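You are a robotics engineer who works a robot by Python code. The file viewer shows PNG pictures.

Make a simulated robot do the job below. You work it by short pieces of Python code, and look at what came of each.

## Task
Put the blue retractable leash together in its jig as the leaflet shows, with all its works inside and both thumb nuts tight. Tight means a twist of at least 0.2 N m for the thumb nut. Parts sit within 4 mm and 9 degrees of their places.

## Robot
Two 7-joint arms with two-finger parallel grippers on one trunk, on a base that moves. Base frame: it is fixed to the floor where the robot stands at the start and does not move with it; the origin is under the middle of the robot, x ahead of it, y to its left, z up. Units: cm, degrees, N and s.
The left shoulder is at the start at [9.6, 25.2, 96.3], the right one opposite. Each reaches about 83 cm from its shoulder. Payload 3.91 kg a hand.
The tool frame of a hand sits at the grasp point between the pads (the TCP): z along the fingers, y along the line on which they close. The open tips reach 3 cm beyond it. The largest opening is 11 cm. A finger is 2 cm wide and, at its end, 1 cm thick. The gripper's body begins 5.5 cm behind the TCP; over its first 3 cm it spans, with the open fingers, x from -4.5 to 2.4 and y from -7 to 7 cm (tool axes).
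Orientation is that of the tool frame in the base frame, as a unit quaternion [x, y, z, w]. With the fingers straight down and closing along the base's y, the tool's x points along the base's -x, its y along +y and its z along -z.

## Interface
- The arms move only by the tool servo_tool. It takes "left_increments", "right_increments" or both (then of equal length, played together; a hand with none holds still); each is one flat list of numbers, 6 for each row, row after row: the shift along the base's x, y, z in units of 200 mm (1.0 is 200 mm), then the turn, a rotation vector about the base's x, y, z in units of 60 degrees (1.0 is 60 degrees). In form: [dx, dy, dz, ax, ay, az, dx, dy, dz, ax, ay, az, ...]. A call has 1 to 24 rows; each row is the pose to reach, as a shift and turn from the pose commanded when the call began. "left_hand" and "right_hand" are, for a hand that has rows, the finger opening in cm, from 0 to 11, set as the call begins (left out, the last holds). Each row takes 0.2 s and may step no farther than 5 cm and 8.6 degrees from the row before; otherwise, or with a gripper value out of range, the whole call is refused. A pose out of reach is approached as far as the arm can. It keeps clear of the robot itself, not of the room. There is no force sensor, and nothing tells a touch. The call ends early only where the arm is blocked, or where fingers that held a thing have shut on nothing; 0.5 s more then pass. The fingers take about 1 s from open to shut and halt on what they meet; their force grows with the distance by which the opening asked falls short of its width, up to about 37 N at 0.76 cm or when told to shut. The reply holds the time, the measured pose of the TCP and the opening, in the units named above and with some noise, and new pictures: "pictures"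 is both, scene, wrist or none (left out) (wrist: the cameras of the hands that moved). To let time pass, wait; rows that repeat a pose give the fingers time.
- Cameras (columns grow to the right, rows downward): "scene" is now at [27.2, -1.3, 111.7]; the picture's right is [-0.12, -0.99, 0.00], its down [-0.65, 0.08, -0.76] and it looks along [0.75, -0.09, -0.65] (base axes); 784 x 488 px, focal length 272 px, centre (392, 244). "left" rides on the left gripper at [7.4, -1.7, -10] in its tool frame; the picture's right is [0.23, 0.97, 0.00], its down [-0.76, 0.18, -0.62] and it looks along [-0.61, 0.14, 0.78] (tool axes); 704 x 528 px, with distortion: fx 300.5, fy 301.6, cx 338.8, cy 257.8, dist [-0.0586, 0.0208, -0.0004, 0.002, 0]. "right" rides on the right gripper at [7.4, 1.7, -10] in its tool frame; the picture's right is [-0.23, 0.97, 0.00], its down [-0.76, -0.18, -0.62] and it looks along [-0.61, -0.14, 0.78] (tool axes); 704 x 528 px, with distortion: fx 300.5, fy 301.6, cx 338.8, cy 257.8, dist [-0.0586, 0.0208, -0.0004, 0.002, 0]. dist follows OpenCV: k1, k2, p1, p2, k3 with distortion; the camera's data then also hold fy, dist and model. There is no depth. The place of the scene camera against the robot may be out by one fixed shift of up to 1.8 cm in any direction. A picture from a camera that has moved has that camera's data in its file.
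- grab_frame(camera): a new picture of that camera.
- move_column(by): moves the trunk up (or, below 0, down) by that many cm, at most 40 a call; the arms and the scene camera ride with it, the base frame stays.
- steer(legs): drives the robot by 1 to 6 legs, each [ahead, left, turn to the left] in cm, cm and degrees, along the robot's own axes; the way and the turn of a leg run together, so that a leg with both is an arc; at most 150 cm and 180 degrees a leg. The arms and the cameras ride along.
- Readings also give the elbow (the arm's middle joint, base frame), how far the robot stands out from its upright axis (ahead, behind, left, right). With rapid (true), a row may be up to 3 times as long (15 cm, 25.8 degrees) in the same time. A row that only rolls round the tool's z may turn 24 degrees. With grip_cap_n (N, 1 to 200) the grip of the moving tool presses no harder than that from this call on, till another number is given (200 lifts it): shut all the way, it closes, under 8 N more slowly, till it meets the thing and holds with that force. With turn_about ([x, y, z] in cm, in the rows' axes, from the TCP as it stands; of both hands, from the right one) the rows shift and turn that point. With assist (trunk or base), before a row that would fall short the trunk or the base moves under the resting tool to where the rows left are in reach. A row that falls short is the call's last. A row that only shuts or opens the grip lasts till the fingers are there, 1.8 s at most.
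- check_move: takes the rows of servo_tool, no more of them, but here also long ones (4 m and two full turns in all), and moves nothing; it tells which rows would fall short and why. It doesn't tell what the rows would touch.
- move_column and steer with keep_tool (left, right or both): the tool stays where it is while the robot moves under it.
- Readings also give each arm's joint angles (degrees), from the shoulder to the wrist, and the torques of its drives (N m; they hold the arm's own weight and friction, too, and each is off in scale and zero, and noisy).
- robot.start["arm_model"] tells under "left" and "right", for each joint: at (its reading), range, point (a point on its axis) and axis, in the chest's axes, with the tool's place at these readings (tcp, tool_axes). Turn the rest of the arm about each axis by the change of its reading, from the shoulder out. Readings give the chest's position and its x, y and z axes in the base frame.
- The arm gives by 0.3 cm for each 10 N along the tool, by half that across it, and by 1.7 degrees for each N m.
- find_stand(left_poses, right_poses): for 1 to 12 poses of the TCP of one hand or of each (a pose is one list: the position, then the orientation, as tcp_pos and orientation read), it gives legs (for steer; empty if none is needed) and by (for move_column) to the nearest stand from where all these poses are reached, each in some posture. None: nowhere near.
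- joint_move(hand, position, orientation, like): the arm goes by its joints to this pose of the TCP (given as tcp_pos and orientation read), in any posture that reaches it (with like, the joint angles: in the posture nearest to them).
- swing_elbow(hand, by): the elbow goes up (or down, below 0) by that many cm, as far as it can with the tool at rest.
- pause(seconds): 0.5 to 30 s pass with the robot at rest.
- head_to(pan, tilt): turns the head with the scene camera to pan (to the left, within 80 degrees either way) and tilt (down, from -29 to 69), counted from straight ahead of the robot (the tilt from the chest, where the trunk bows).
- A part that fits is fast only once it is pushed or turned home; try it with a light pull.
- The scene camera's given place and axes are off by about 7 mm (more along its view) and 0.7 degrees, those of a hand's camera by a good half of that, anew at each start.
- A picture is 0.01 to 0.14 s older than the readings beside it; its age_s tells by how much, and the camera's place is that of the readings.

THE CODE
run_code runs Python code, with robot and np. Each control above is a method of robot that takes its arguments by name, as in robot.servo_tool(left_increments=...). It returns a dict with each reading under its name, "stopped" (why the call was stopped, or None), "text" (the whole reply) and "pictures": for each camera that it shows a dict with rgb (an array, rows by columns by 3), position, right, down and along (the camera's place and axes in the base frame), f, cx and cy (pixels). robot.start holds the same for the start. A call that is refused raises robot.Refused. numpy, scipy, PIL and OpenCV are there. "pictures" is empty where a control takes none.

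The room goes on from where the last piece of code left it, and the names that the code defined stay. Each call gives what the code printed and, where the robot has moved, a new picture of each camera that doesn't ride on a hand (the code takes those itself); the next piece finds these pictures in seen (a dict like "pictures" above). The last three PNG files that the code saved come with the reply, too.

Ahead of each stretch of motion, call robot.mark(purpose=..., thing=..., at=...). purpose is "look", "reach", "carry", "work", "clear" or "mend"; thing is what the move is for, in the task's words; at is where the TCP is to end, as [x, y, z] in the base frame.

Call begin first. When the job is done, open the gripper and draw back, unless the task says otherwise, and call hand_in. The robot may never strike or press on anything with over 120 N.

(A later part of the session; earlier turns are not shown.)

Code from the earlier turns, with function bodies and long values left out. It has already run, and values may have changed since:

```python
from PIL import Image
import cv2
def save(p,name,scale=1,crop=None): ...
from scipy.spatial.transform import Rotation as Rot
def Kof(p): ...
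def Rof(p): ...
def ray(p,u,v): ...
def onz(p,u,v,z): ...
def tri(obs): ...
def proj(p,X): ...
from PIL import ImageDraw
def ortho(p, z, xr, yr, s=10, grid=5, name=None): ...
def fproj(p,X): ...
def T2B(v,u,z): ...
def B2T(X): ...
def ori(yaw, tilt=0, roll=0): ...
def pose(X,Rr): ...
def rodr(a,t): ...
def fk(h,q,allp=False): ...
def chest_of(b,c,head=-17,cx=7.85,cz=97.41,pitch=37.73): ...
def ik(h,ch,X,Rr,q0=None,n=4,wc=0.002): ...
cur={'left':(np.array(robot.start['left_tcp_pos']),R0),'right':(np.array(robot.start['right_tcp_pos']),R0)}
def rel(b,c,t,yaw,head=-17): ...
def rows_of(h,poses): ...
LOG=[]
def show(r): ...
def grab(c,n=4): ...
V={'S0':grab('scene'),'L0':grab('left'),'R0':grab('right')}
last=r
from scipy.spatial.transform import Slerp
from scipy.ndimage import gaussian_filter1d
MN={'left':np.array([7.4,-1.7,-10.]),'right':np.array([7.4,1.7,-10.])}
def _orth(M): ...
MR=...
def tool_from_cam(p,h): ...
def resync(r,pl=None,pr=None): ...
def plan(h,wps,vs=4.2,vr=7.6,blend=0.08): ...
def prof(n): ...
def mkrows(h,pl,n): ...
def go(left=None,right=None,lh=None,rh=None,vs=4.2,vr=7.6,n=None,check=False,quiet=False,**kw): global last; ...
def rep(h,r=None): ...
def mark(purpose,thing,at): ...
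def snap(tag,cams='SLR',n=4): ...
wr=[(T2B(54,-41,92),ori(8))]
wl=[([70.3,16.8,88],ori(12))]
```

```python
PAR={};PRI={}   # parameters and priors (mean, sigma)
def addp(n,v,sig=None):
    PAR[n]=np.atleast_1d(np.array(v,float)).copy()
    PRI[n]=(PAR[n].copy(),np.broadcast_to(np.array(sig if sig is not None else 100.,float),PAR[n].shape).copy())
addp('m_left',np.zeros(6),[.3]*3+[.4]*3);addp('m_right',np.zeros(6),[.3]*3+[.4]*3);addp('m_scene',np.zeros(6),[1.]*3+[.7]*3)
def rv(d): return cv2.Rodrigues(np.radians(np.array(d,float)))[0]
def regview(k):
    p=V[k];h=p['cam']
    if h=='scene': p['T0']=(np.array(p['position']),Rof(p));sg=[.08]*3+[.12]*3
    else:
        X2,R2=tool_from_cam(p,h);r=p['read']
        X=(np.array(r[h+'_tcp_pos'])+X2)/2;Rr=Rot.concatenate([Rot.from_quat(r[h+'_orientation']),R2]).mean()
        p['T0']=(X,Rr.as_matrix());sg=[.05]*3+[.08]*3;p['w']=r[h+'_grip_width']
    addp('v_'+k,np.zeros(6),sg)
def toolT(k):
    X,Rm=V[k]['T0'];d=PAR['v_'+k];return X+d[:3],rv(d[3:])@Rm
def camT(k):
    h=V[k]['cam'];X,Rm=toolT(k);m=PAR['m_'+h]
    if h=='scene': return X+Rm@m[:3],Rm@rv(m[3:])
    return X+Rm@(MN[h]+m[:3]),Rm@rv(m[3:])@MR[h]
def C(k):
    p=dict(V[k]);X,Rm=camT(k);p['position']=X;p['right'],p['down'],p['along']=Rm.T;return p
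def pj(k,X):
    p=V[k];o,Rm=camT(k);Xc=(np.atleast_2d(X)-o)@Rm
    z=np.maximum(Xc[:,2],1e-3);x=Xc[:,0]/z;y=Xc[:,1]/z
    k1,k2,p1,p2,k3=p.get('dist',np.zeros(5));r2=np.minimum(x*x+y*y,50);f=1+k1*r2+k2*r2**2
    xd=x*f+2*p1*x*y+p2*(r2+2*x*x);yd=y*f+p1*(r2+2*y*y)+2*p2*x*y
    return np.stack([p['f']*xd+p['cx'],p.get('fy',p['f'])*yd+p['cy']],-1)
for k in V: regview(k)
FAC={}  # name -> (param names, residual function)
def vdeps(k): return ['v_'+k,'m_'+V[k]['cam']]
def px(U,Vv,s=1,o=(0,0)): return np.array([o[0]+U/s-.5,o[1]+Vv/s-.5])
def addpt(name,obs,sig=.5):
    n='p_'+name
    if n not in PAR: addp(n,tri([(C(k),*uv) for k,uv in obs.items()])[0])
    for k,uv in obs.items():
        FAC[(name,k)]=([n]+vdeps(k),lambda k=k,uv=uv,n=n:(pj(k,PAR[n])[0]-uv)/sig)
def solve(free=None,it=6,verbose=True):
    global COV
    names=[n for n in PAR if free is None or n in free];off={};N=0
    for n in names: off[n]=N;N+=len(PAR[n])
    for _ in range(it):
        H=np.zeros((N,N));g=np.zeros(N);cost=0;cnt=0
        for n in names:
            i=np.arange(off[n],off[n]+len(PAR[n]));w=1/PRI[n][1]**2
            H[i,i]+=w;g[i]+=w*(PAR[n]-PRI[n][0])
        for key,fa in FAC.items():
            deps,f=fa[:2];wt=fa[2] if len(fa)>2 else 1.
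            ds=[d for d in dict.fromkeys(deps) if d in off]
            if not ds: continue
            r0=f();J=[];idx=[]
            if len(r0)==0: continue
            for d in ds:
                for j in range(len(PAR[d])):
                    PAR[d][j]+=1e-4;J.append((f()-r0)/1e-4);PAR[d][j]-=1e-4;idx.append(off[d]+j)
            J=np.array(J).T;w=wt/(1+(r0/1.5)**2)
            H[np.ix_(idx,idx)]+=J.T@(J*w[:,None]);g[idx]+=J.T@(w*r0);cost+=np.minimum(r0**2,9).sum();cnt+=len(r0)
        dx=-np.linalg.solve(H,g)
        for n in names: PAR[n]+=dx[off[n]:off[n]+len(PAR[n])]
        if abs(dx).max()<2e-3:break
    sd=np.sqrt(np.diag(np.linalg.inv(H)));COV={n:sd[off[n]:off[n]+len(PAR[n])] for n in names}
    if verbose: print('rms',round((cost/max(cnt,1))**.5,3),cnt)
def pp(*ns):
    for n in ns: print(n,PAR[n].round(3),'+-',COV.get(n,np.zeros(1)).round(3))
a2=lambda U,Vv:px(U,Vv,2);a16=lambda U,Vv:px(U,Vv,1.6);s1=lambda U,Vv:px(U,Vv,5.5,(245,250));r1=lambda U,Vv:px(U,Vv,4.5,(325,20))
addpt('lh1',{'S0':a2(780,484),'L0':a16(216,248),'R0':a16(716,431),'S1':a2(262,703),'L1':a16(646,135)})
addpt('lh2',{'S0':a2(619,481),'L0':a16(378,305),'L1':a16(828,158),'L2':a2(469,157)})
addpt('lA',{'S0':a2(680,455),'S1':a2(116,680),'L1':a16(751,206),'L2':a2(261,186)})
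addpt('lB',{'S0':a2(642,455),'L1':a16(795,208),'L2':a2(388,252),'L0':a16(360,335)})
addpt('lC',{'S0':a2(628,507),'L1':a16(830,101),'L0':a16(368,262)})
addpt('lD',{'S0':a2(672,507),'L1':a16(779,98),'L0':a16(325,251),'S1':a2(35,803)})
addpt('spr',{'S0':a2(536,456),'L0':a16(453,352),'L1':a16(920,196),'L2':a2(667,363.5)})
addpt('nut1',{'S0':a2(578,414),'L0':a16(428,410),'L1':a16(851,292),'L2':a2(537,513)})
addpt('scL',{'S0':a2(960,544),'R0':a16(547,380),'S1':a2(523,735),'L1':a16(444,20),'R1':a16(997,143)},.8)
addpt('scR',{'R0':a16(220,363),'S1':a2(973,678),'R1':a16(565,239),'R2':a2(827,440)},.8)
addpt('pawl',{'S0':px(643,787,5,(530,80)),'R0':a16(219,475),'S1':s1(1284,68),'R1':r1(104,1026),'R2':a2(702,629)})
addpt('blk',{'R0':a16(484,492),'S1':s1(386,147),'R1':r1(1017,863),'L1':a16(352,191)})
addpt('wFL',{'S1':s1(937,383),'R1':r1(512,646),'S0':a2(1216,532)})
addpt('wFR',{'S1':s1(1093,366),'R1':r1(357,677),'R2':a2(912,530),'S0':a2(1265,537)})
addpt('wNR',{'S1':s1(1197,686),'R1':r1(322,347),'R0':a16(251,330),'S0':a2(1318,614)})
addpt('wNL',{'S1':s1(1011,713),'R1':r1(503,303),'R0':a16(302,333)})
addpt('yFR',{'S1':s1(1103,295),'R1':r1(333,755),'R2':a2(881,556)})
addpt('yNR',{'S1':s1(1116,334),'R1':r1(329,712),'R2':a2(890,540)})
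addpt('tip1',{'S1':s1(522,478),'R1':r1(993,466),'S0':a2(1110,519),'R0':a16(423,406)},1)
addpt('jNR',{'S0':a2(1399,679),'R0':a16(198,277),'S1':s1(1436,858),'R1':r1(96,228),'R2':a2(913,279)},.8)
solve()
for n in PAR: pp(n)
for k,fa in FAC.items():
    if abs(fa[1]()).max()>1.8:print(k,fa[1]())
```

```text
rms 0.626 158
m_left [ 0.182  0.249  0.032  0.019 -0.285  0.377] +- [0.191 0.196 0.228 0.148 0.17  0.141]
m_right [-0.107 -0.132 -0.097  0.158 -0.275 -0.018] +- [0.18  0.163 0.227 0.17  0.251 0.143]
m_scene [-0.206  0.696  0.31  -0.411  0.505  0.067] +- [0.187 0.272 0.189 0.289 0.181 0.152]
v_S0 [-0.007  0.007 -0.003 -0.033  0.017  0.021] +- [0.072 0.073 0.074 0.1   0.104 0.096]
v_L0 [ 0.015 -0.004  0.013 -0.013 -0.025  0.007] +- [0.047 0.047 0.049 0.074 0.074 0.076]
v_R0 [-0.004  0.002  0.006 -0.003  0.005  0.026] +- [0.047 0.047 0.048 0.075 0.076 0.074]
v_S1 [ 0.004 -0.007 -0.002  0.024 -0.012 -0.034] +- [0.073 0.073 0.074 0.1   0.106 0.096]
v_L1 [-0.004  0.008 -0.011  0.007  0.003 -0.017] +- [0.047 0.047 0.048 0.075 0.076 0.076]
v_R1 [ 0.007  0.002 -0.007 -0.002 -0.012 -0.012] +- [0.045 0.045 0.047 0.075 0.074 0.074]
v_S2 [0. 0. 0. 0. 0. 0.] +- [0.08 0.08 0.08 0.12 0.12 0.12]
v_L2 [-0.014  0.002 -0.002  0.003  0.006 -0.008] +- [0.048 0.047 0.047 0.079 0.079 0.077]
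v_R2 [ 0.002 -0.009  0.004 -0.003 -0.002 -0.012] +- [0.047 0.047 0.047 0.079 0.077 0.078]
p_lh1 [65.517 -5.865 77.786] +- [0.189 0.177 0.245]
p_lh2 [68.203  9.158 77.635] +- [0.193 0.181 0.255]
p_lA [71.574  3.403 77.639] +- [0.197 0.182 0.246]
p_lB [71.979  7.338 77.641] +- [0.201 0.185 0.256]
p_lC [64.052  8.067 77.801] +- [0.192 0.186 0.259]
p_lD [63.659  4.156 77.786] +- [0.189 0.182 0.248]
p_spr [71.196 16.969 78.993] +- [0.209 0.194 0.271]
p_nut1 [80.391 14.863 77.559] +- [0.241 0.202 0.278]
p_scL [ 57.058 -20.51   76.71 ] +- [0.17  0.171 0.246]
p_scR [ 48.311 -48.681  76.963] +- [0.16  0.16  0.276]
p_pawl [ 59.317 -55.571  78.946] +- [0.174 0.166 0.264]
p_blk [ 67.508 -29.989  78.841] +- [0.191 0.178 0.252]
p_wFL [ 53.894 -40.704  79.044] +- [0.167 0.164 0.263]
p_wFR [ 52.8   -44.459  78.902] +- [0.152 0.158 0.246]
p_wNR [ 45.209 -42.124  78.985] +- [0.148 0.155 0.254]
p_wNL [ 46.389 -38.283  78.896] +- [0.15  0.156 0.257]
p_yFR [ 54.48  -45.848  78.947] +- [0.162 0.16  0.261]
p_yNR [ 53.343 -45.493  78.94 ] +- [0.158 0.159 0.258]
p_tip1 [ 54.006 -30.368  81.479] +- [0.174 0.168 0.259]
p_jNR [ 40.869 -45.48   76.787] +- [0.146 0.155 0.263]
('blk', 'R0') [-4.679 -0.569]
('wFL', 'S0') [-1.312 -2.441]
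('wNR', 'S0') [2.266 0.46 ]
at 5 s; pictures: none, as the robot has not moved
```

```python
def Rz(a):
    a=np.radians(a);return np.array([[np.cos(a),-np.sin(a),0],[np.sin(a),np.cos(a),0],[0,0,1]])
def flat(k,o,Rm,ar,br,s=50,grid=1,gam=1.0):
    # picture right = frame x, picture up = frame y
    W=int((ar[1]-ar[0])*s);H=int((br[1]-br[0])*s)
    jj,ii=np.meshgrid(np.arange(W),np.arange(H))
    X=np.stack([ar[0]+jj/s,br[1]-ii/s,0*ii],-1).reshape(-1,3)@Rm.T+np.array(o)
    uv=pj(k,X).reshape(H,W,2).astype(np.float32)
    im=cv2.remap(V[k]['rgb'],uv[...,0],uv[...,1],cv2.INTER_CUBIC)
    if gam!=1: im=(255*(im/255.)**gam).astype(np.uint8)
    im=Image.fromarray(im);d=ImageDraw.Draw(im,'RGBA')
    if grid:
        for a in np.arange(np.ceil(ar[0]/grid)*grid,ar[1],grid):
            d.line([((a-ar[0])*s,0),((a-ar[0])*s,H)],fill=(255,255,255,110 if abs(a)<1e-6 else 50));d.text(((a-ar[0])*s+2,2),'%g'%a,fill=(255,255,0,255))
        for b in np.arange(np.ceil(br[0]/grid)*grid,br[1],grid):
            d.line([(0,(br[1]-b)*s),(W,(br[1]-b)*s)],fill=(255,255,255,110 if abs(b)<1e-6 else 50));d.text((2,(br[1]-b)*s),'%g'%b,fill=(255,255,0,255))
    d.text((W-40,H-14),k,fill=(0,255,0,255))
    return im
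def tile(ims,name,cols=None):
    cols=cols or len(ims);w=max(i.width for i in ims);h=max(i.height for i in ims)
    T=Image.new('RGB',(w*cols,h*((len(ims)+cols-1)//cols)))
    for n,i in enumerate(ims):T.paste(i,(n%cols*w,n//cols*h))
    T.save(name)
def crop(k,box,s,gam=1.):
    im=V[k]['rgb']
    if gam!=1: im=(255*(V[k]['rgbf']/255.)**gam).astype(np.uint8)
    im=Image.fromarray(im).crop(box);return im.resize((int(im.width*s),int(im.height*s)),Image.BICUBIC)
o=[54.0,-30.37,78.94]
flat('S1',o,Rz(-107),(-9,18),(-7.5,7.5),56).save('a.png')
flat('R1',o,Rz(-107),(-9,18),(-7.5,7.5),56).save('b.png')
tile([crop('L2',(220,170,280,240),8,.6),crop('L2',(385,200,445,270),8,.6),crop('L1',(175,160,235,230),8,.6),crop('L1',(420,210,480,280),8,.6),crop('R2',(190,200,250,270),8,.6),crop('R1',(445,155,505,225),8,.6)],'c.png',3)
```

```text
at 5 s; pictures: a.png, b.png, c.png
```

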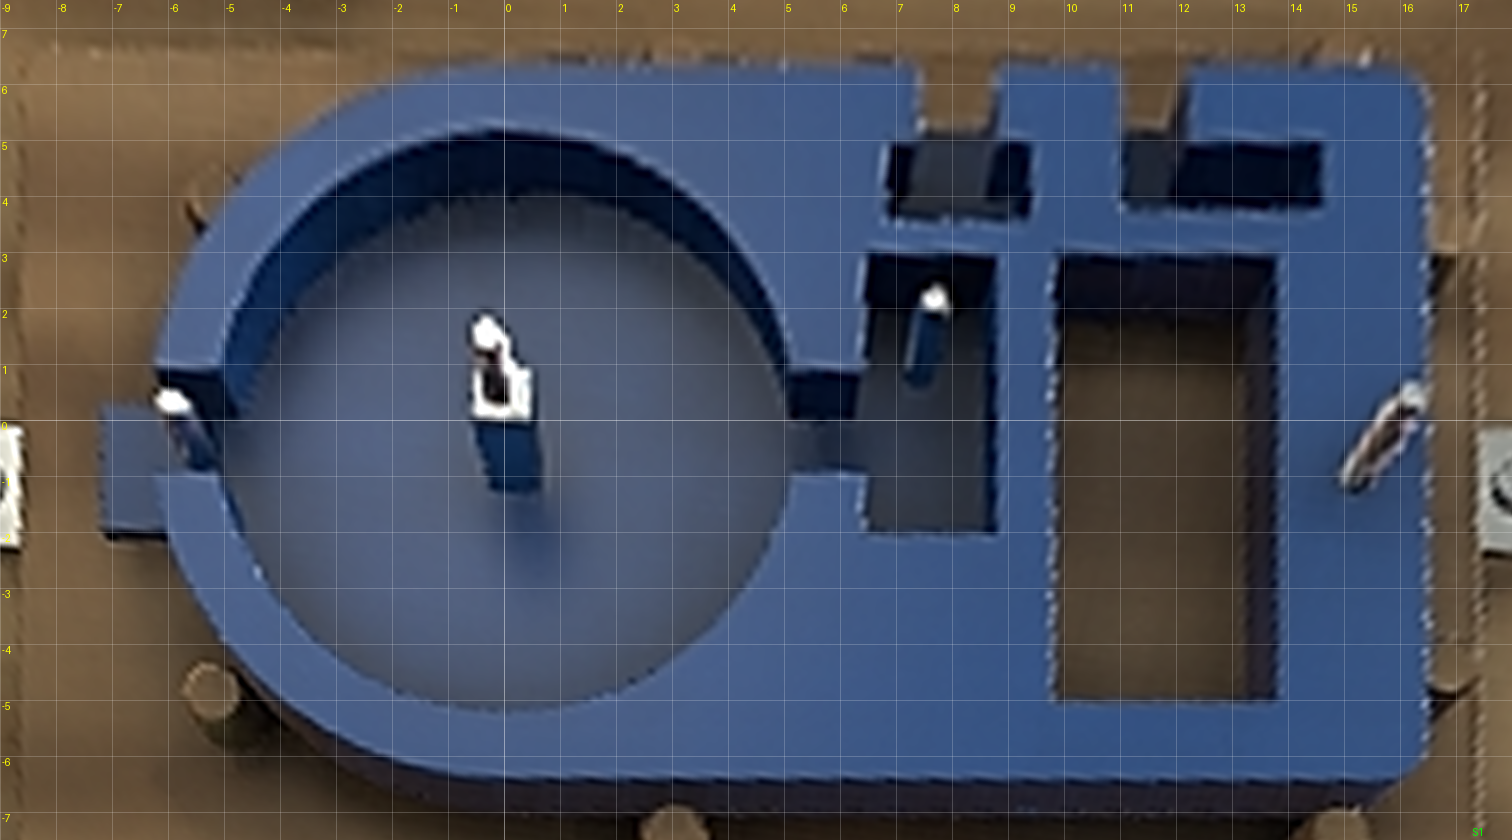

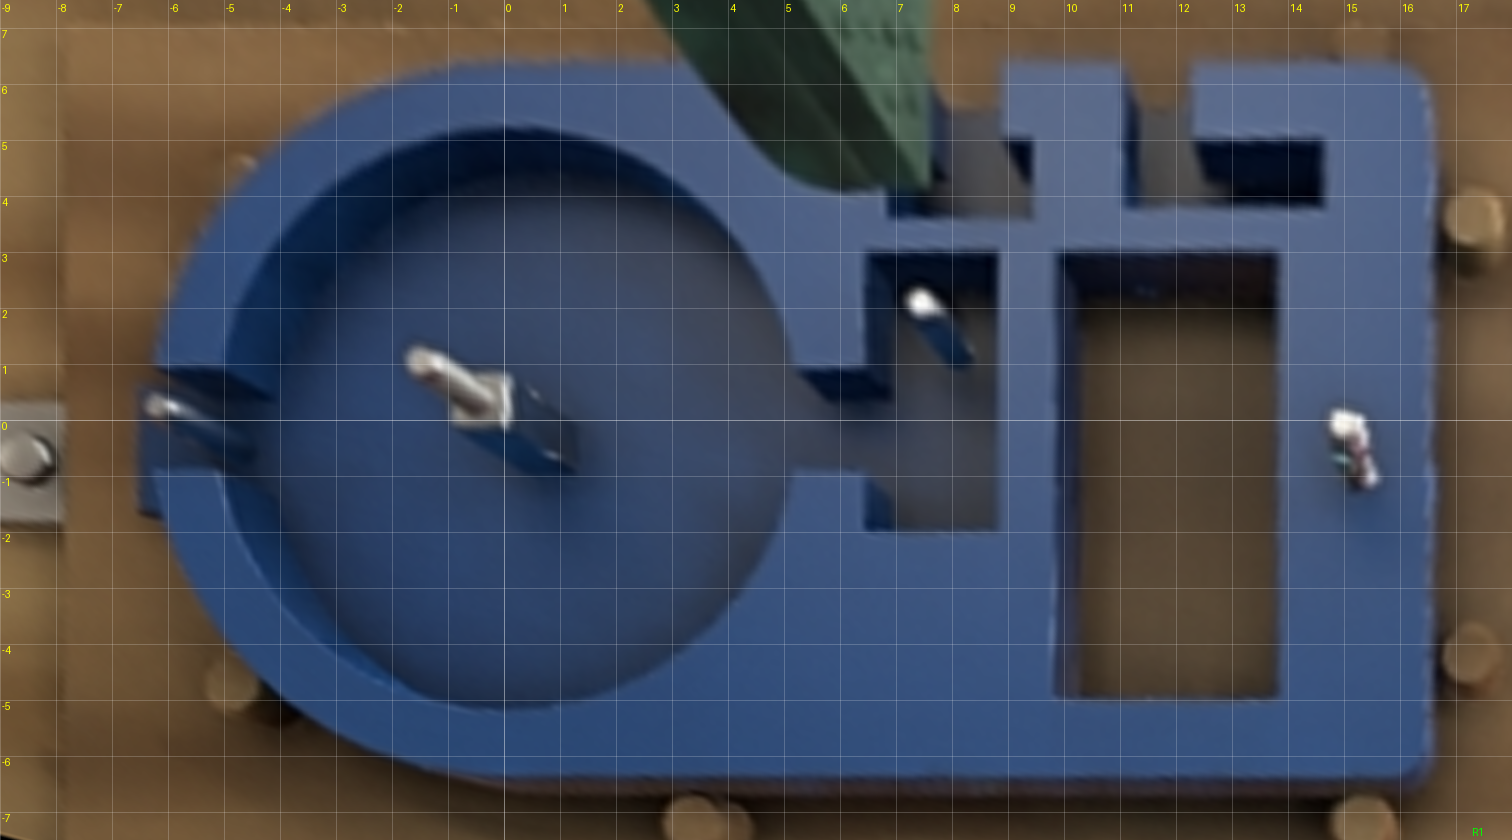

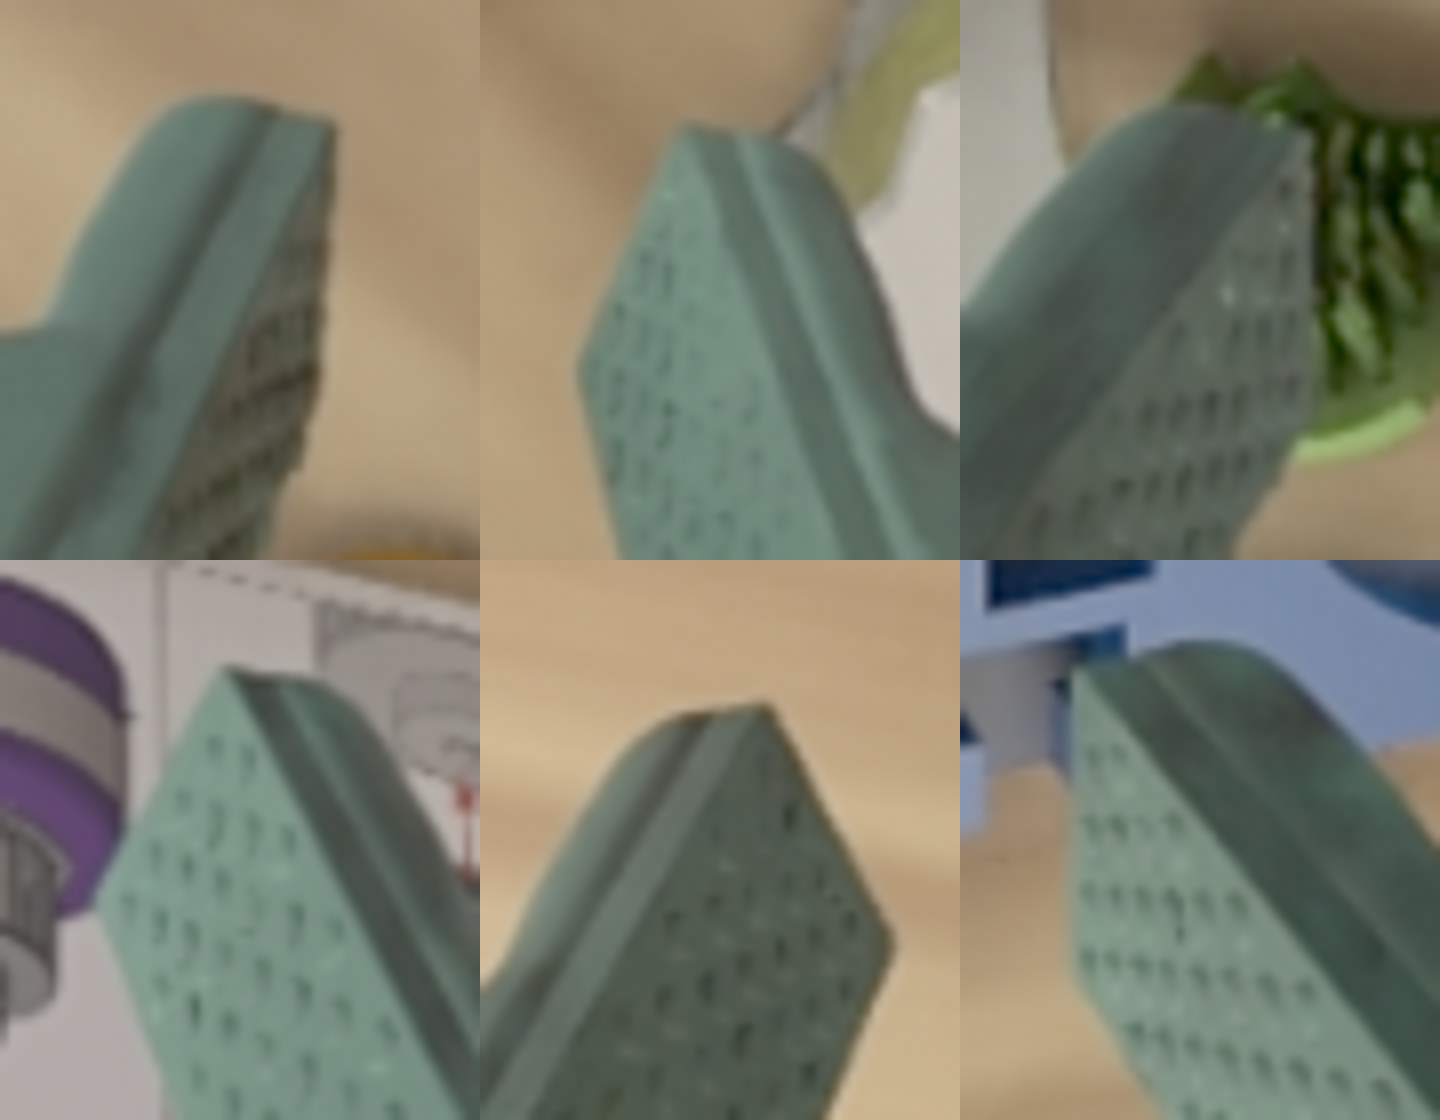

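```python
addp('fing',[1.0,0.0,3.0],[.1,.05,.04])
def addfing(k,sy,sx,uv,sig=.4):
    def f():
        X,Rm=toolT(k);a=PAR['fing'];return (pj(k,X+Rm@np.array([sx*a[0],sy*(V[k]['w']/2+a[1]),a[2]]))[0]-uv)/sig
    FAC[('fing',k,sy,sx)]=(['fing','m_'+V[k]['cam']],f)
addfing('L2',-1,1,px(337,121,8,(220,170)));addfing('L2',1,1,px(200,120,8,(385,200)));addfing('L2',1,-1,px(96,372,8,(385,200)))
addfing('L1',-1,1,px(353,130,8,(175,160)),.6);addfing('L1',1,1,px(226,103,8,(420,210)));addfing('L1',1,-1,px(92,340,8,(420,210)))
addfing('R2',-1,1,px(290,140,8,(190,200)));addfing('R2',-1,-1,px(418,382,8,(190,200)));addfing('R1',1,1,px(112,106,8,(445,155)));addfing('R1',1,-1,px(112,415,8,(445,155)),.8)
del FAC[('blk','R0')]
solve();pp('fing','m_left','m_right','m_scene','p_spr','p_tip1','p_wFR')
for k,fa in FAC.items():
    if k[0]=='fing':print(k,fa[1]())
# ---- edge models
from scipy.ndimage import map_coordinates, gaussian_filter
def seg(a,b,n,m=.15):
    a=np.array(a,float);b=np.array(b,float);t=np.linspace(m,1-m,n)[:,None] if n>1 else np.array([[.5]])
    d=(b-a)/np.linalg.norm(b-a);return np.c_[a+t*(b-a),np.tile(d,(n,1))]
def arc(c,r,a0,a1,n):
    t=np.radians(np.linspace(a0,a1,n));return np.c_[c[0]+r*np.cos(t),c[1]+r*np.sin(t),0*t+c[2],-np.sin(t),np.cos(t),0*t]
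def poly(pts,z,ns,m=.2,closed=True):
    out=[]
    for i in range(len(pts)-(0 if closed else 1)):
        n=ns[i] if hasattr(ns,'__len__') else ns
        if n: out.append(seg([*pts[i],z],[*pts[(i+1)%len(pts)],z],n,m))
    return np.vstack(out)
def place(E,ps):
    Rm=Rz(ps[3]);return np.c_[E[:,:3]@Rm.T+ps[:3],E[:,3:]@Rm.T]
addp('shell',[*PAR['p_tip1'][:2],PAR['p_wFR'][2],-107])
addp('shd',[6.35,5.17,16.5, 9.8,13.8,-5,3, 6.42,8.8,-2,3, 6.82,9.45,3.62,5.03,7.42,8.85, 11.05,14.65,3.78,5.03,12.25,.92,.92],.15)
def shell_local():
    Ro,Ri,Le,w0,w1,w2,w3,p0,p1,p2,p3,r0,r1_,r2,r3,r4,r5,y0,y1,y2,y3,y4,g,g2=PAR['shd']
    return np.vstack([arc([0,0,0],Ro,95,165,10),arc([0,0,0],Ro,195,265,10),arc([0,0,0],Ri,16,164,18),arc([0,0,0],Ri,196,344,18),
      seg([0,-Ro,0],[15.5,-Ro,0],16,.02),seg([Le,-5.5,0],[Le,5.5,0],12,.02),seg([0,Ro,0],[r4,Ro,0],8,.05),seg([r5,Ro,0],[y0,Ro,0],3,.2),seg([y4,Ro,0],[15.7,Ro,0],4),
      poly([(w0,w2),(w1,w2),(w1,w3),(w0,w3)],0,[5,9,5,9],.1),
      poly([(Ri,-g2),(p0,-g2),(p0,p2),(p1,p2),(p1,p3),(p0,p3),(p0,g2),(Ri,g2)],0,[2,1,3,6,3,3,2],.25,False),
      poly([(r4,Ro),(r4,r3),(r0,r3),(r0,r2),(r1_,r2),(r1_,r3),(r5,r3),(r5,Ro)],0,[2,1,2,4,2,1,2],.25,False),
      poly([(y0,Ro),(y0,y2),(y1,y2),(y1,y3),(y4,y3),(y4,Ro)],0,[4,5,2,4,2],.22,False),
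      seg([-Ro,g,0],[-Ri,g,0],2,.33),seg([-Ro,-g,0],[-Ri,-g,0],2,.33)])
MOD={'shell':(['shell','shd'],lambda k:place(shell_local(),PAR['shell']))}
def handmask(k):
    p=V[k];H,W=p['rgb'].shape[:2];M=np.zeros((H,W),np.uint8)
    if p['cam']!='scene':
        X,Rm=toolT(k);w=p['w']/2
        def box(x,y,z):
            c=np.array([[a,b,c] for a in x for b in y for c in z]);uv=pj(k,c@Rm.T+X)
            cv2.fillConvexPoly(M,cv2.convexHull(uv.astype(np.int32)),1)
        for s in (1,-1):
            box([-1.05,1.05],[s*w,s*(w+1.05)],[-5,3]);box([-1.25,1.25],[s*w,s*(w+1.6)],[-5,.7])
        box([-4.5,2.0],[-7,7],[-8,-4.0]);M[400:]=1
    if 'mask' in p: M|=p['mask']
    return cv2.dilate(M,np.ones((7,7),np.uint8))
MEAS={}
def measure(name,k,rng=2.0,thr=5,sig=.35,wt=.35,sel=None,usemask=True):
    deps,fn=MOD[name];E=fn(k);uv=pj(k,E[:,:3]);t=pj(k,E[:,:3]+.01*E[:,3:])-uv;t/=np.linalg.norm(t,axis=1)[:,None]+1e-12;nr=np.c_[-t[:,1],t[:,0]]
    im=V[k]['rgbf'];H,W=im.shape[:2]
    ok=(uv[:,0]>4)&(uv[:,0]<W-5)&(uv[:,1]>4)&(uv[:,1]<H-5)
    if sel is not None: ok&=sel
    if usemask:
        M=handmask(k);ok&=M[np.clip(uv[:,1],0,H-1).astype(int),np.clip(uv[:,0],0,W-1).astype(int)]==0
    s=np.arange(-rng-2,rng+2.01,.1);tt=np.array([-1.5,-.75,0,.75,1.5])
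    Q=uv[:,None,None,:]+s[None,:,None,None]*nr[:,None,None,:]+tt[None,None,:,None]*t[:,None,None,:]
    Q=np.clip(Q,-5,2000)
    pr=np.stack([map_coordinates(im[...,c],[Q[...,1],Q[...,0]],order=1,mode='nearest').mean(2) for c in range(3)],-1)
    gm=np.linalg.norm(gaussian_filter1d(pr,6,axis=1,order=1)*10,axis=2)
    inn=abs(s)<=rng+1e-6;gi=gm[:,inn];j=gi.argmax(1);ok&=(j>0)&(j<inn.sum()-1)&(gi.max(1)>thr)
    q=uv+s[inn][j][:,None]*nr;idx=np.where(ok)[0];q=q[idx];n_=nr[idx]
    MEAS[(name,k)]=q
    FAC[(name,k)]=(deps+vdeps(k),lambda:((pj(k,fn(k)[idx,:3])-q)*n_).sum(1)/sig,wt)
    return len(idx)
def overlay(k,names,box=None,s=3,gam=1.,pts=None):
    H,W=V[k]['rgb'].shape[:2]
    if box is None:
        uv=np.vstack([pj(k,MOD[n][1](k)[:,:3]) for n in names]);box=(int(max(uv[:,0].min()-15,0)),int(max(uv[:,1].min()-15,0)),int(min(uv[:,0].max()+15,W)),int(min(uv[:,1].max()+15,H)))
    im=crop(k,box,s,gam);d=ImageDraw.Draw(im);tf=lambda uv:(uv+.5-np.array(box[:2]))*s
    for n in names:
        E=MOD[n][1](k);a=tf(pj(k,E[:,:3]-.07*E[:,3:]));b=tf(pj(k,E[:,:3]+.07*E[:,3:]))
        for x,y in zip(a,b):
            if abs(x).max()<5000: d.line([tuple(x),tuple(y)],fill=(0,255,0))
        for x in tf(MEAS.get((n,k),np.zeros((0,2)))): d.ellipse([x[0]-1,x[1]-1,x[0]+1,x[1]+1],fill=(255,0,255))
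    if pts is not None:
        for x in tf(pj(k,pts)): d.line([x[0]-5,x[1],x[0]+5,x[1]],fill=(255,0,0));d.line([x[0],x[1]-5,x[0],x[1]+5],fill=(255,0,0))
    d.text((2,2),k+' '+str(box)+' x%g'%s,fill=(255,255,0))
    return im
for rng in (2.5,1.5):
    print([measure('shell',k,rng) for k in ['S0','S1','S2','R0','R1','R2','L1']]);solve()
pp('shell','shd','fing','m_left','m_right','m_scene','p_spr')
tile([overlay(k,['shell'],s=3) for k in ['S1','R0','R1','L1']],'a.png',2)
d=PAR['p_lB']-PAR['p_lA']+PAR['p_lC']-PAR['p_lD'];ly=np.degrees(np.arctan2(d[1],d[0]));print(ly)
tile([flat(k,PAR['p_lh1'],Rz(ly),(-8,18),(-8,8),29) for k in ['S0','S1','L1','L2']],'b.png',2)
tile([flat('L2',PAR['p_spr'],Rz(-90),(-3,3),(-3,3),110),flat('L2',[70,30,79],Rz(-90),(-6,6),(-6,6),55)],'c.png')
```

```text
rms 0.602 176
fing [0.968 0.084 2.989] +- [0.011 0.03  0.039]
m_left [ 0.159  0.26   0.261  0.001 -0.282  0.374] +- [0.064 0.038 0.094 0.118 0.141 0.098]
m_right [-0.228 -0.072  0.266  0.188 -0.274 -0.065] +- [0.059 0.045 0.08  0.137 0.166 0.096]
m_scene [-0.201  0.918  0.58  -0.377  0.425  0.083] +- [0.13  0.211 0.118 0.27  0.152 0.12 ]
p_spr [71.225 16.997 78.741] +- [0.103 0.068 0.178]
p_tip1 [ 54.099 -30.332  81.14 ] +- [0.117 0.088 0.17 ]
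p_wFR [ 52.894 -44.411  78.576] +- [0.09  0.069 0.137]
('fing', 'L2', -1, 1) [ 0.831 -0.107]
('fing', 'L2', 1, 1) [ 0.31  -0.005]
('fing', 'L2', 1, -1) [-0.399 -0.82 ]
('fing', 'L1', -1, 1) [-1.586  0.225]
('fing', 'L1', 1, 1) [-1.156 -0.025]
('fing', 'L1', 1, -1) [1.484 0.87 ]
('fing', 'R2', -1, 1) [-0.023 -0.222]
('fing', 'R2', -1, -1) [0.543 0.585]
('fing', 'R1', 1, 1) [-0.034  0.036]
('fing', 'R1', 1, -1) [-0.641 -0.9  ]
[181, 181, 181, 101, 168, 39, 68]
rms 0.615 1095
[182, 182, 182, 101, 166, 40, 69]
rms 0.592 1098
shell [  54.092  -30.32    78.632 -106.965] +- [0.061 0.036 0.102 0.072]
shd [ 6.378  5.187 16.508  9.812 13.779 -4.992  2.996  6.4    8.768 -2.008
  2.988  6.817  9.378  3.597  4.981  7.446  8.796 11.016 14.568  3.795
  4.978 12.188  0.908  0.906] +- [0.011 0.009 0.023 0.018 0.021 0.018 0.023 0.022 0.02  0.023 0.026 0.031
 0.028 0.022 0.031 0.035 0.03  0.024 0.036 0.024 0.023 0.031 0.018 0.021]
fing [0.97  0.091 2.99 ] +- [0.011 0.028 0.039]
m_left [ 0.173  0.268  0.234  0.019 -0.27   0.409] +- [0.061 0.032 0.088 0.095 0.127 0.077]
m_right [-0.222 -0.119  0.24   0.036 -0.24  -0.138] +- [0.05  0.027 0.078 0.072 0.119 0.07 ]
m_scene [-0.266  0.869  0.578 -0.404  0.44   0.069] +- [0.087 0.113 0.098 0.145 0.111 0.09 ]
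p_spr [71.203 16.986 78.8  ] +- [0.093 0.063 0.154]
84.17382921861983
at 5 s; pictures: a.png, b.png, c.png
```

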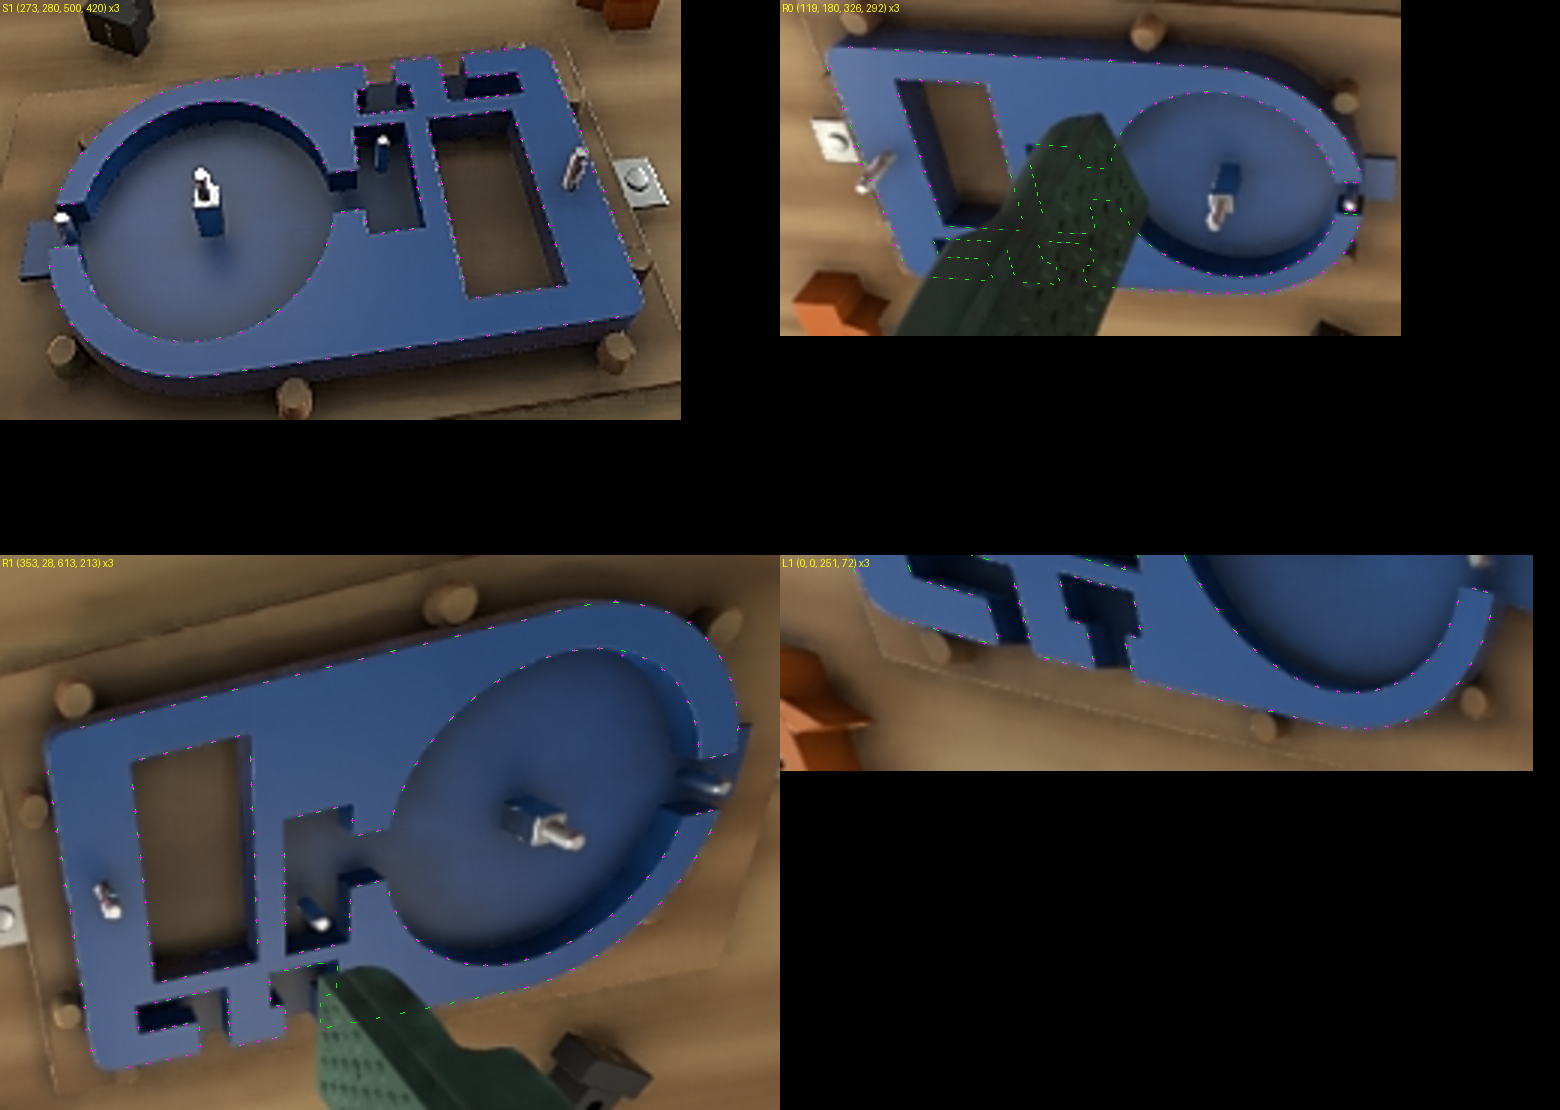

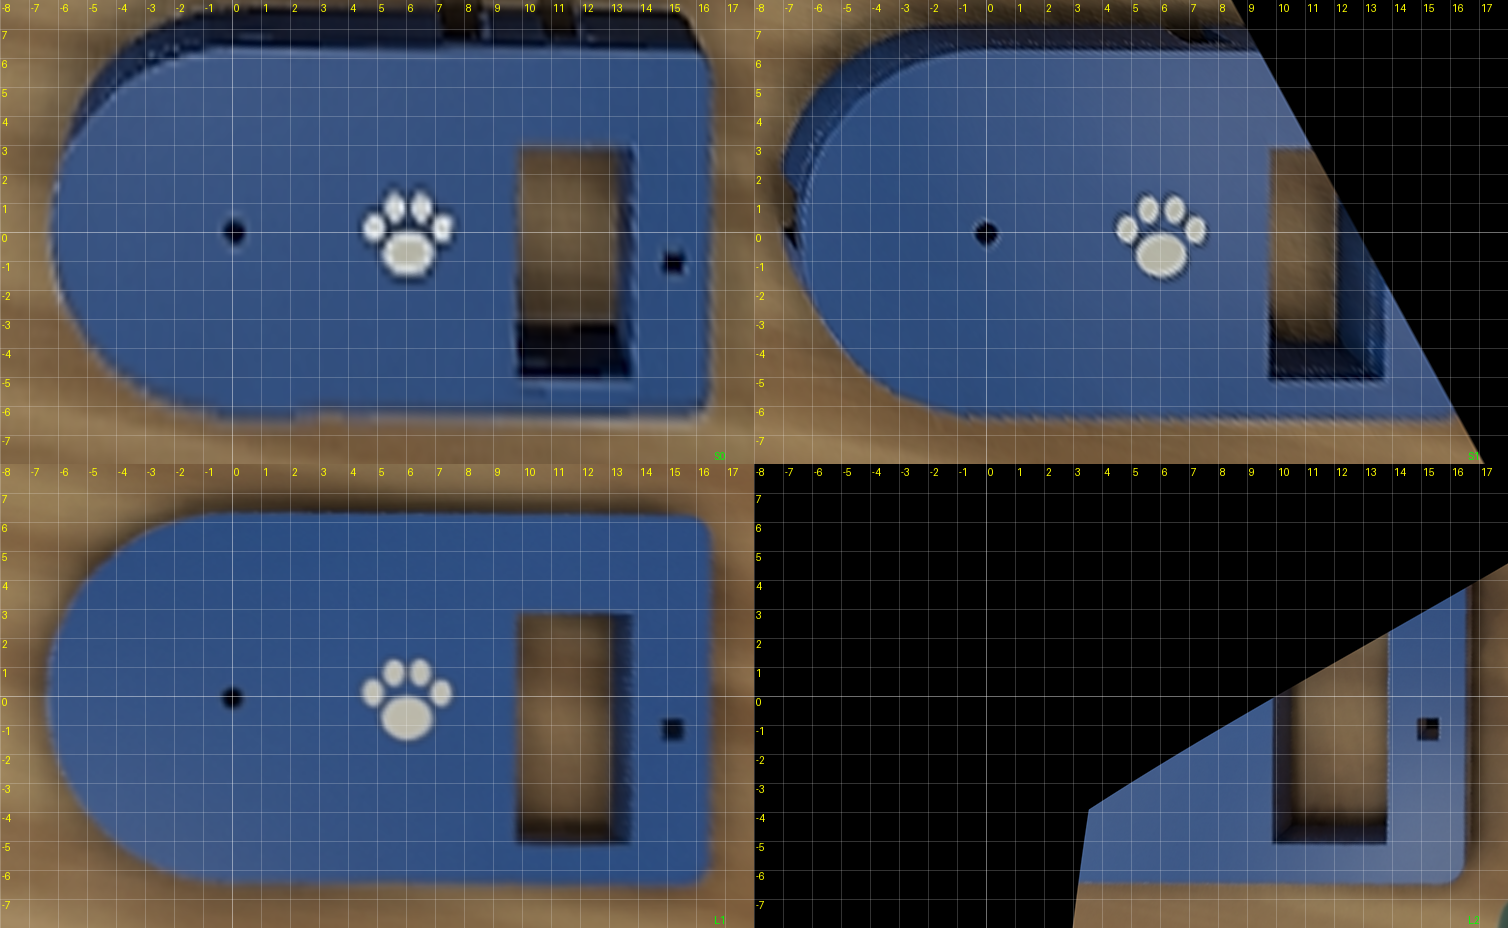

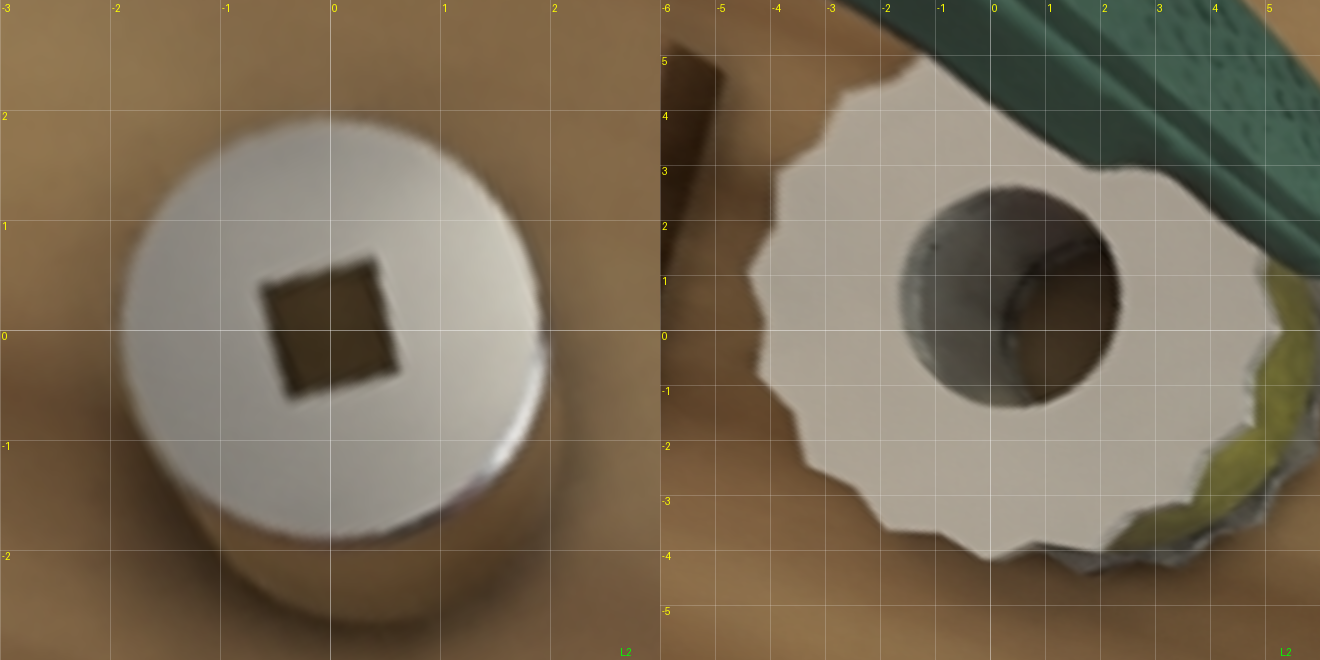

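```python
addp('lid',[*PAR['p_lh1'],84.0])
def lid_local():
    Ro,Ri,Le,w0,w1,w2,w3=PAR['lidd'][:7];hx,hy,hs,hr=PAR['lidd'][7:]
    return np.vstack([arc([0,0,0],Ro,95,265,22),seg([0,-Ro,0],[15.5,-Ro,0],16,.02),seg([Le,-5.5,0],[Le,5.5,0],14,.02),seg([0,Ro,0],[15.5,Ro,0],16,.02),
      poly([(w0,w2),(w1,w2),(w1,w3),(w0,w3)],0,[6,10,6,10],.1),poly([(hx-hs,hy-hs),(hx+hs,hy-hs),(hx+hs,hy+hs),(hx-hs,hy+hs)],0,1),arc([0,0,0],hr,0,300,6)])
addp('lidd',[6.39,5.2,16.55,9.8,13.8,-5,3,15.2,-1,.38,.38],.08)
MOD['lid']=(['lid','lidd'],lambda k:place(lid_local(),PAR['lid']))
addp('spr',[*PAR['p_spr'],13.5]);addp('sprd',[1.92,.54],.1)
def spr_local():
    R,h=PAR['sprd'];return np.vstack([arc([0,0,0],R,0,345,24),poly([(-h,-h),(h,-h),(h,h),(-h,h)],0,3,.28)])
MOD['spr']=(['spr','sprd'],lambda k:place(spr_local(),PAR['spr']))
addp('reel',[70.65,29.75,78.8,-6.5]);addp('reeld',[2.03,4.93,4.52],.15)
def reel_local():
    r,Rt,Rv=PAR['reeld'];pts=[((Rt if i%2==0 else Rv)*np.cos(i*np.pi/16),(Rt if i%2==0 else Rv)*np.sin(i*np.pi/16)) for i in range(32)]
    return np.vstack([arc([0,0,0],r,0,345,24),poly(pts,0,1)])
MOD['reel']=(['reel','reeld'],lambda k:place(reel_local(),PAR['reel']))
addpt('redA',{'L2':a2(848,195),'L0':px(330,274,5,(240,130)),'S0':px(1224,522,5,(0,150))})
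addpt('redB',{'L2':a2(962,92),'L0':px(393,178,5,(240,130)),'S0':px(1149,598,5,(0,150)),'L1':a16(1039,33)})
for rng in (2.5,1.5):
    print([measure('lid',k,rng) for k in ['S0','S1','S2','R0','L0','L1','L2']],[measure('spr',k,rng) for k in ['L0','L1','L2']],[measure('reel',k,rng) for k in ['S0','L0','L1','L2']]);solve()
pp('lid','lidd','spr','sprd','reel','reeld','shell','m_left','p_redA','p_redB','p_nut1','p_scL','p_jNR')
c=PAR['spr']
MOD['tmp']=([],lambda k:arc([c[0],c[1],c[2]-2.5],1.92,0,350,36))
tile([overlay('L2',['spr','tmp'],s=7),overlay('L2',['reel'],s=4),overlay('S0',['spr','tmp'],s=11),overlay('L1',['spr','tmp'],s=9)],'a.png',2)
# post model
def SH(a,b,z=0): return Rz(PAR['shell'][3])@np.array([a,b,z])+PAR['shell'][:3]
def toSH(X): return Rz(PAR['shell'][3]).T@(np.array(X)-PAR['shell'][:3])
tile([crop('S1',(325,325,360,370),14),crop('R1',(510,95,560,140),14),crop('R0',(250,222,285,267),14)],'b.png')
flat('L2',[62.5,19,PAR['p_redA'][2]],Rz(-90),(-4,4),(-4,4),100).save('c.png')
```

```text
[110, 72, 73, 11, 83, 110, 48] [36, 36, 36] [56, 56, 45, 43]
rms 0.701 1921
[110, 74, 74, 11, 83, 110, 50] [36, 36, 34] [56, 56, 41, 38]
rms 0.651 1915
lid [65.563 -5.831 77.534 83.874] +- [0.062 0.033 0.1   0.078]
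lidd [ 6.384  5.2   16.477  9.806 13.785 -5.012  2.98  15.192 -1.015  0.374
  0.326] +- [0.01  0.08  0.021 0.019 0.02  0.017 0.02  0.026 0.025 0.015 0.016]
spr [71.293 16.999 78.64  13.778] +- [0.069 0.041 0.108 3.083]
sprd [1.923 0.534] +- [0.009 0.01 ]
reel [70.783 29.979 78.614 -5.499] +- [0.075 0.057 0.107 0.282]
reeld [2.04  4.966 4.559] +- [0.009 0.111 0.103]
shell [  54.08   -30.35    78.623 -106.965] +- [0.058 0.033 0.097 0.063]
m_left [ 0.18   0.287  0.217  0.081 -0.26   0.44 ] +- [0.055 0.025 0.086 0.068 0.104 0.066]
p_redA [64.38  19.635 78.522] +- [0.069 0.055 0.143]
p_redB [60.994 20.977 78.47 ] +- [0.066 0.054 0.123]
p_nut1 [80.394 14.847 77.387] +- [0.117 0.057 0.149]
p_scL [ 57.058 -20.468  76.497] +- [0.079 0.057 0.138]
p_jNR [ 40.975 -45.413  76.425] +- [0.067 0.056 0.129]
at 5 s; pictures: a.png, c.png
```

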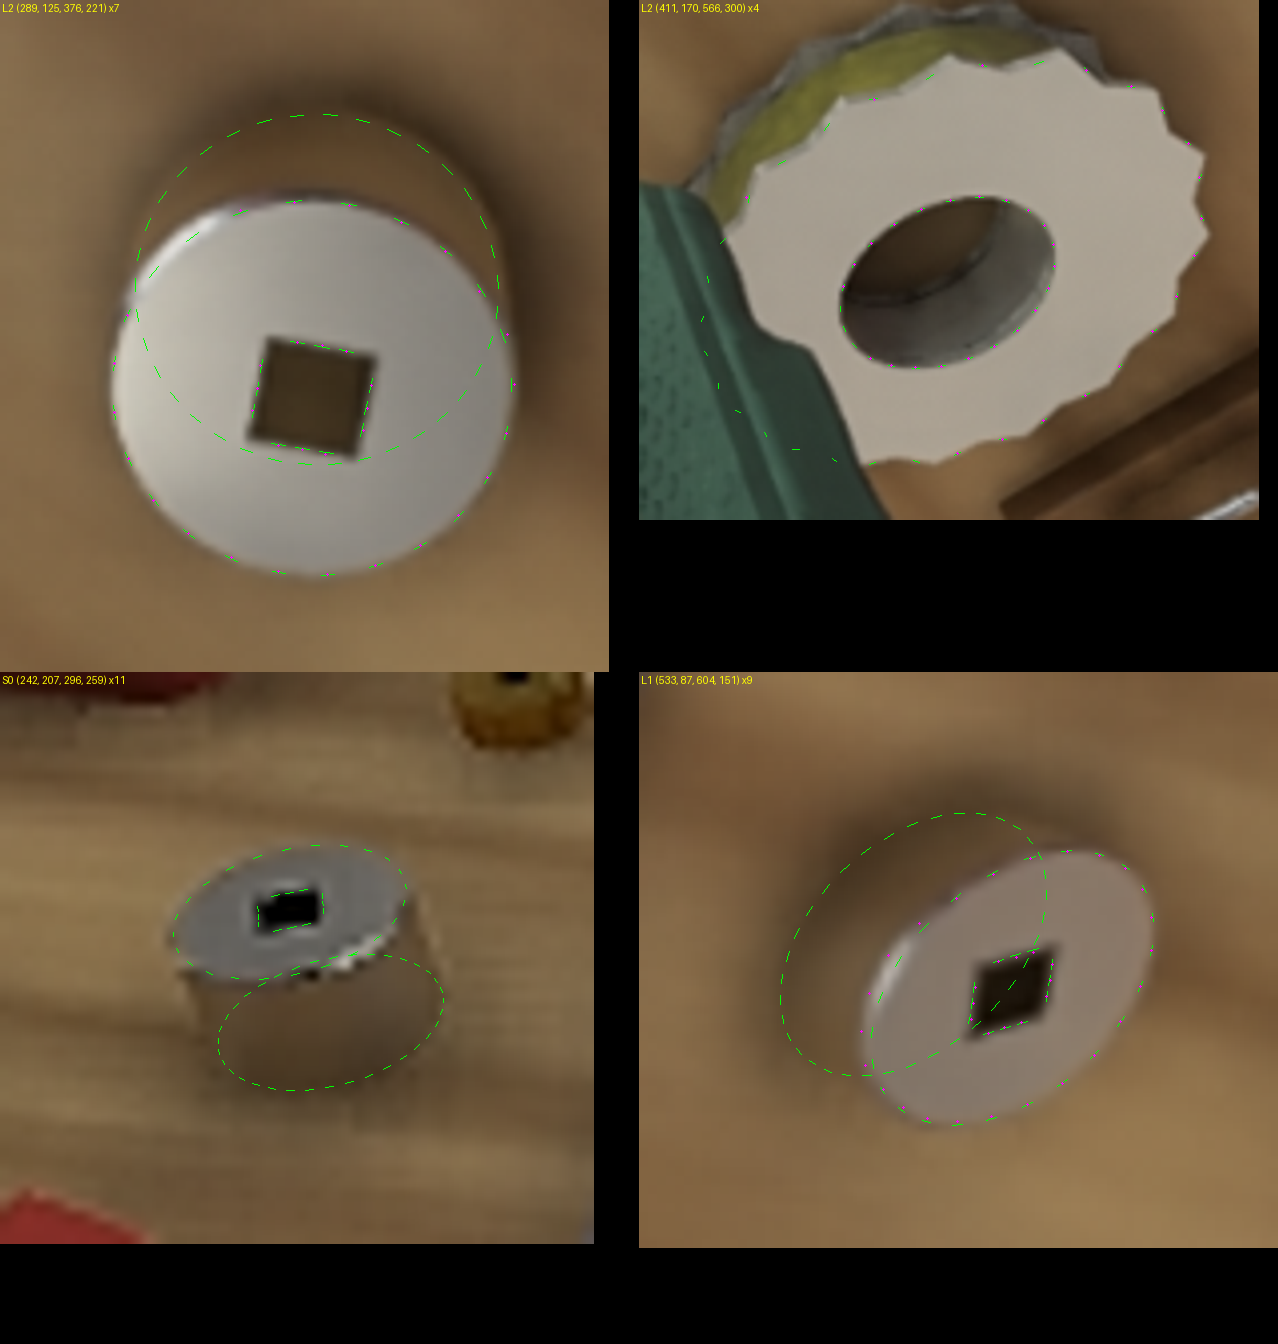

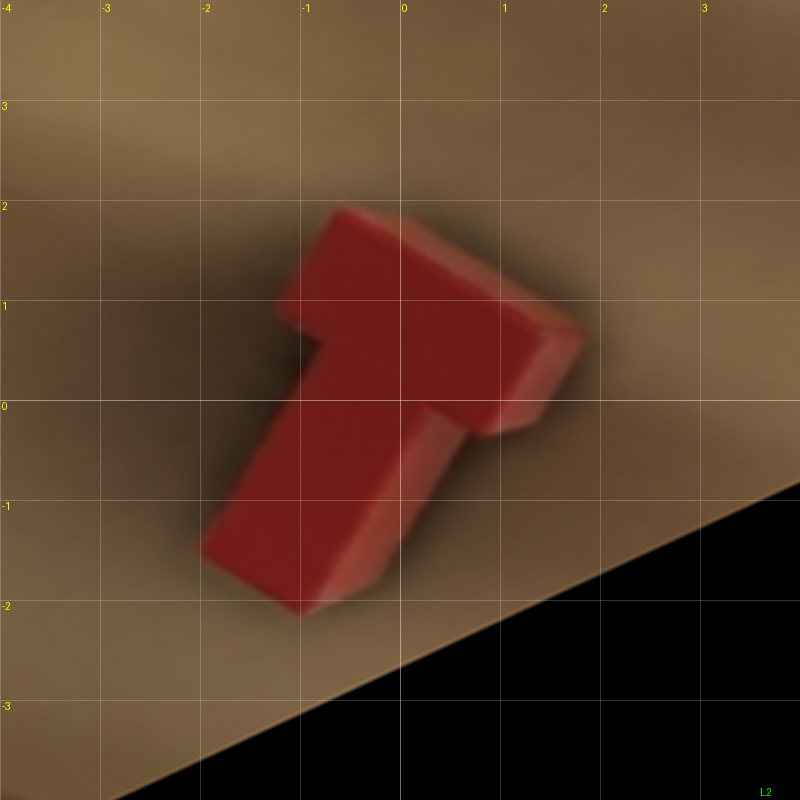

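```python
ZT=76.15
def offs(k):
    h=V[k]['cam'];X,Rm=toolT(k);c=V[k]['cmd'][h]
    return X-c[0],(Rot.from_matrix(Rm)*c[1].inv()).as_rotvec(degrees=True)
print(offs('L2'),offs('R2'))
def rebase(k,rot=True):
    # express the commanded pose as the pose actually measured in view k (hand must not have moved since)
    h=V[k]['cam'];X,Rm=toolT(k);cur[h]=(X.copy(),Rot.from_matrix(Rm) if rot else cur[h][1])
def grip(h,w,cap=None,n=1):
    global last
    kw={h+'_increments':[0.]*6*n,h+'_hand':w}
    if cap: kw['grip_cap_n']=cap
    last=robot.servo_tool(**kw);last['cmd']=dict(cur);LOG.append(last)
    if last['stopped']:print('STOPPED',last['stopped'])
    rep(h)
def look(tag,cams,models=(),rngs=(3,1.5),n=4):
    snap(tag,cams,n)
    for c in cams: regview(c+tag)
    if models:
        for rng in rngs:
            print([[measure(m,c+tag,rng) for m in models] for c in cams],end=' ');solve(free=['v_'+c+tag for c in cams])
rebase('L2')
g=[71.29,17.0,80.0]
mark('reach','spring drum',g)
go(left=[(g,ori(13.7))],lh=5.6,vs=2.5)
look('3','L',['spr','reel','lid'])
for k in ['L3']:print(offs(k))
X,Rm=toolT('L3');print('spring in tool',Rm.T@(PAR['spr'][:3]-X))
overlay('L3',['spr','reel','lid'],(0,0,704,400),2.2).save('a.png')
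```

```text
(array([ 0.075, -0.031, -0.146]), array([-0.192,  0.13 , -0.108])) (array([-0.008, -0.034, -0.03 ]), array([ 0.094, -0.213, -0.196]))
left cmd [71.29 17.   80.  ] err [-0.02  0.13  0.08] [ 0.03 -0.23  0.08] w 5.62 q [143.9, 82.6, -103.4, 97.0, -87.8, 92.2, -134.9] tau [9.27, -4.32, 8.54, -0.71, -0.07, -0.11, -0.07]
[[28, 30, 14]] rms 1.562 72
[[31, 30, 14]] rms 1.016 75
(array([0.029, 0.011, 0.094]), array([ 0.011, -0.266,  0.152]))
spring in tool [ 0.035 -0.003  1.454]
at 7 s; pictures: scene, a.png
```

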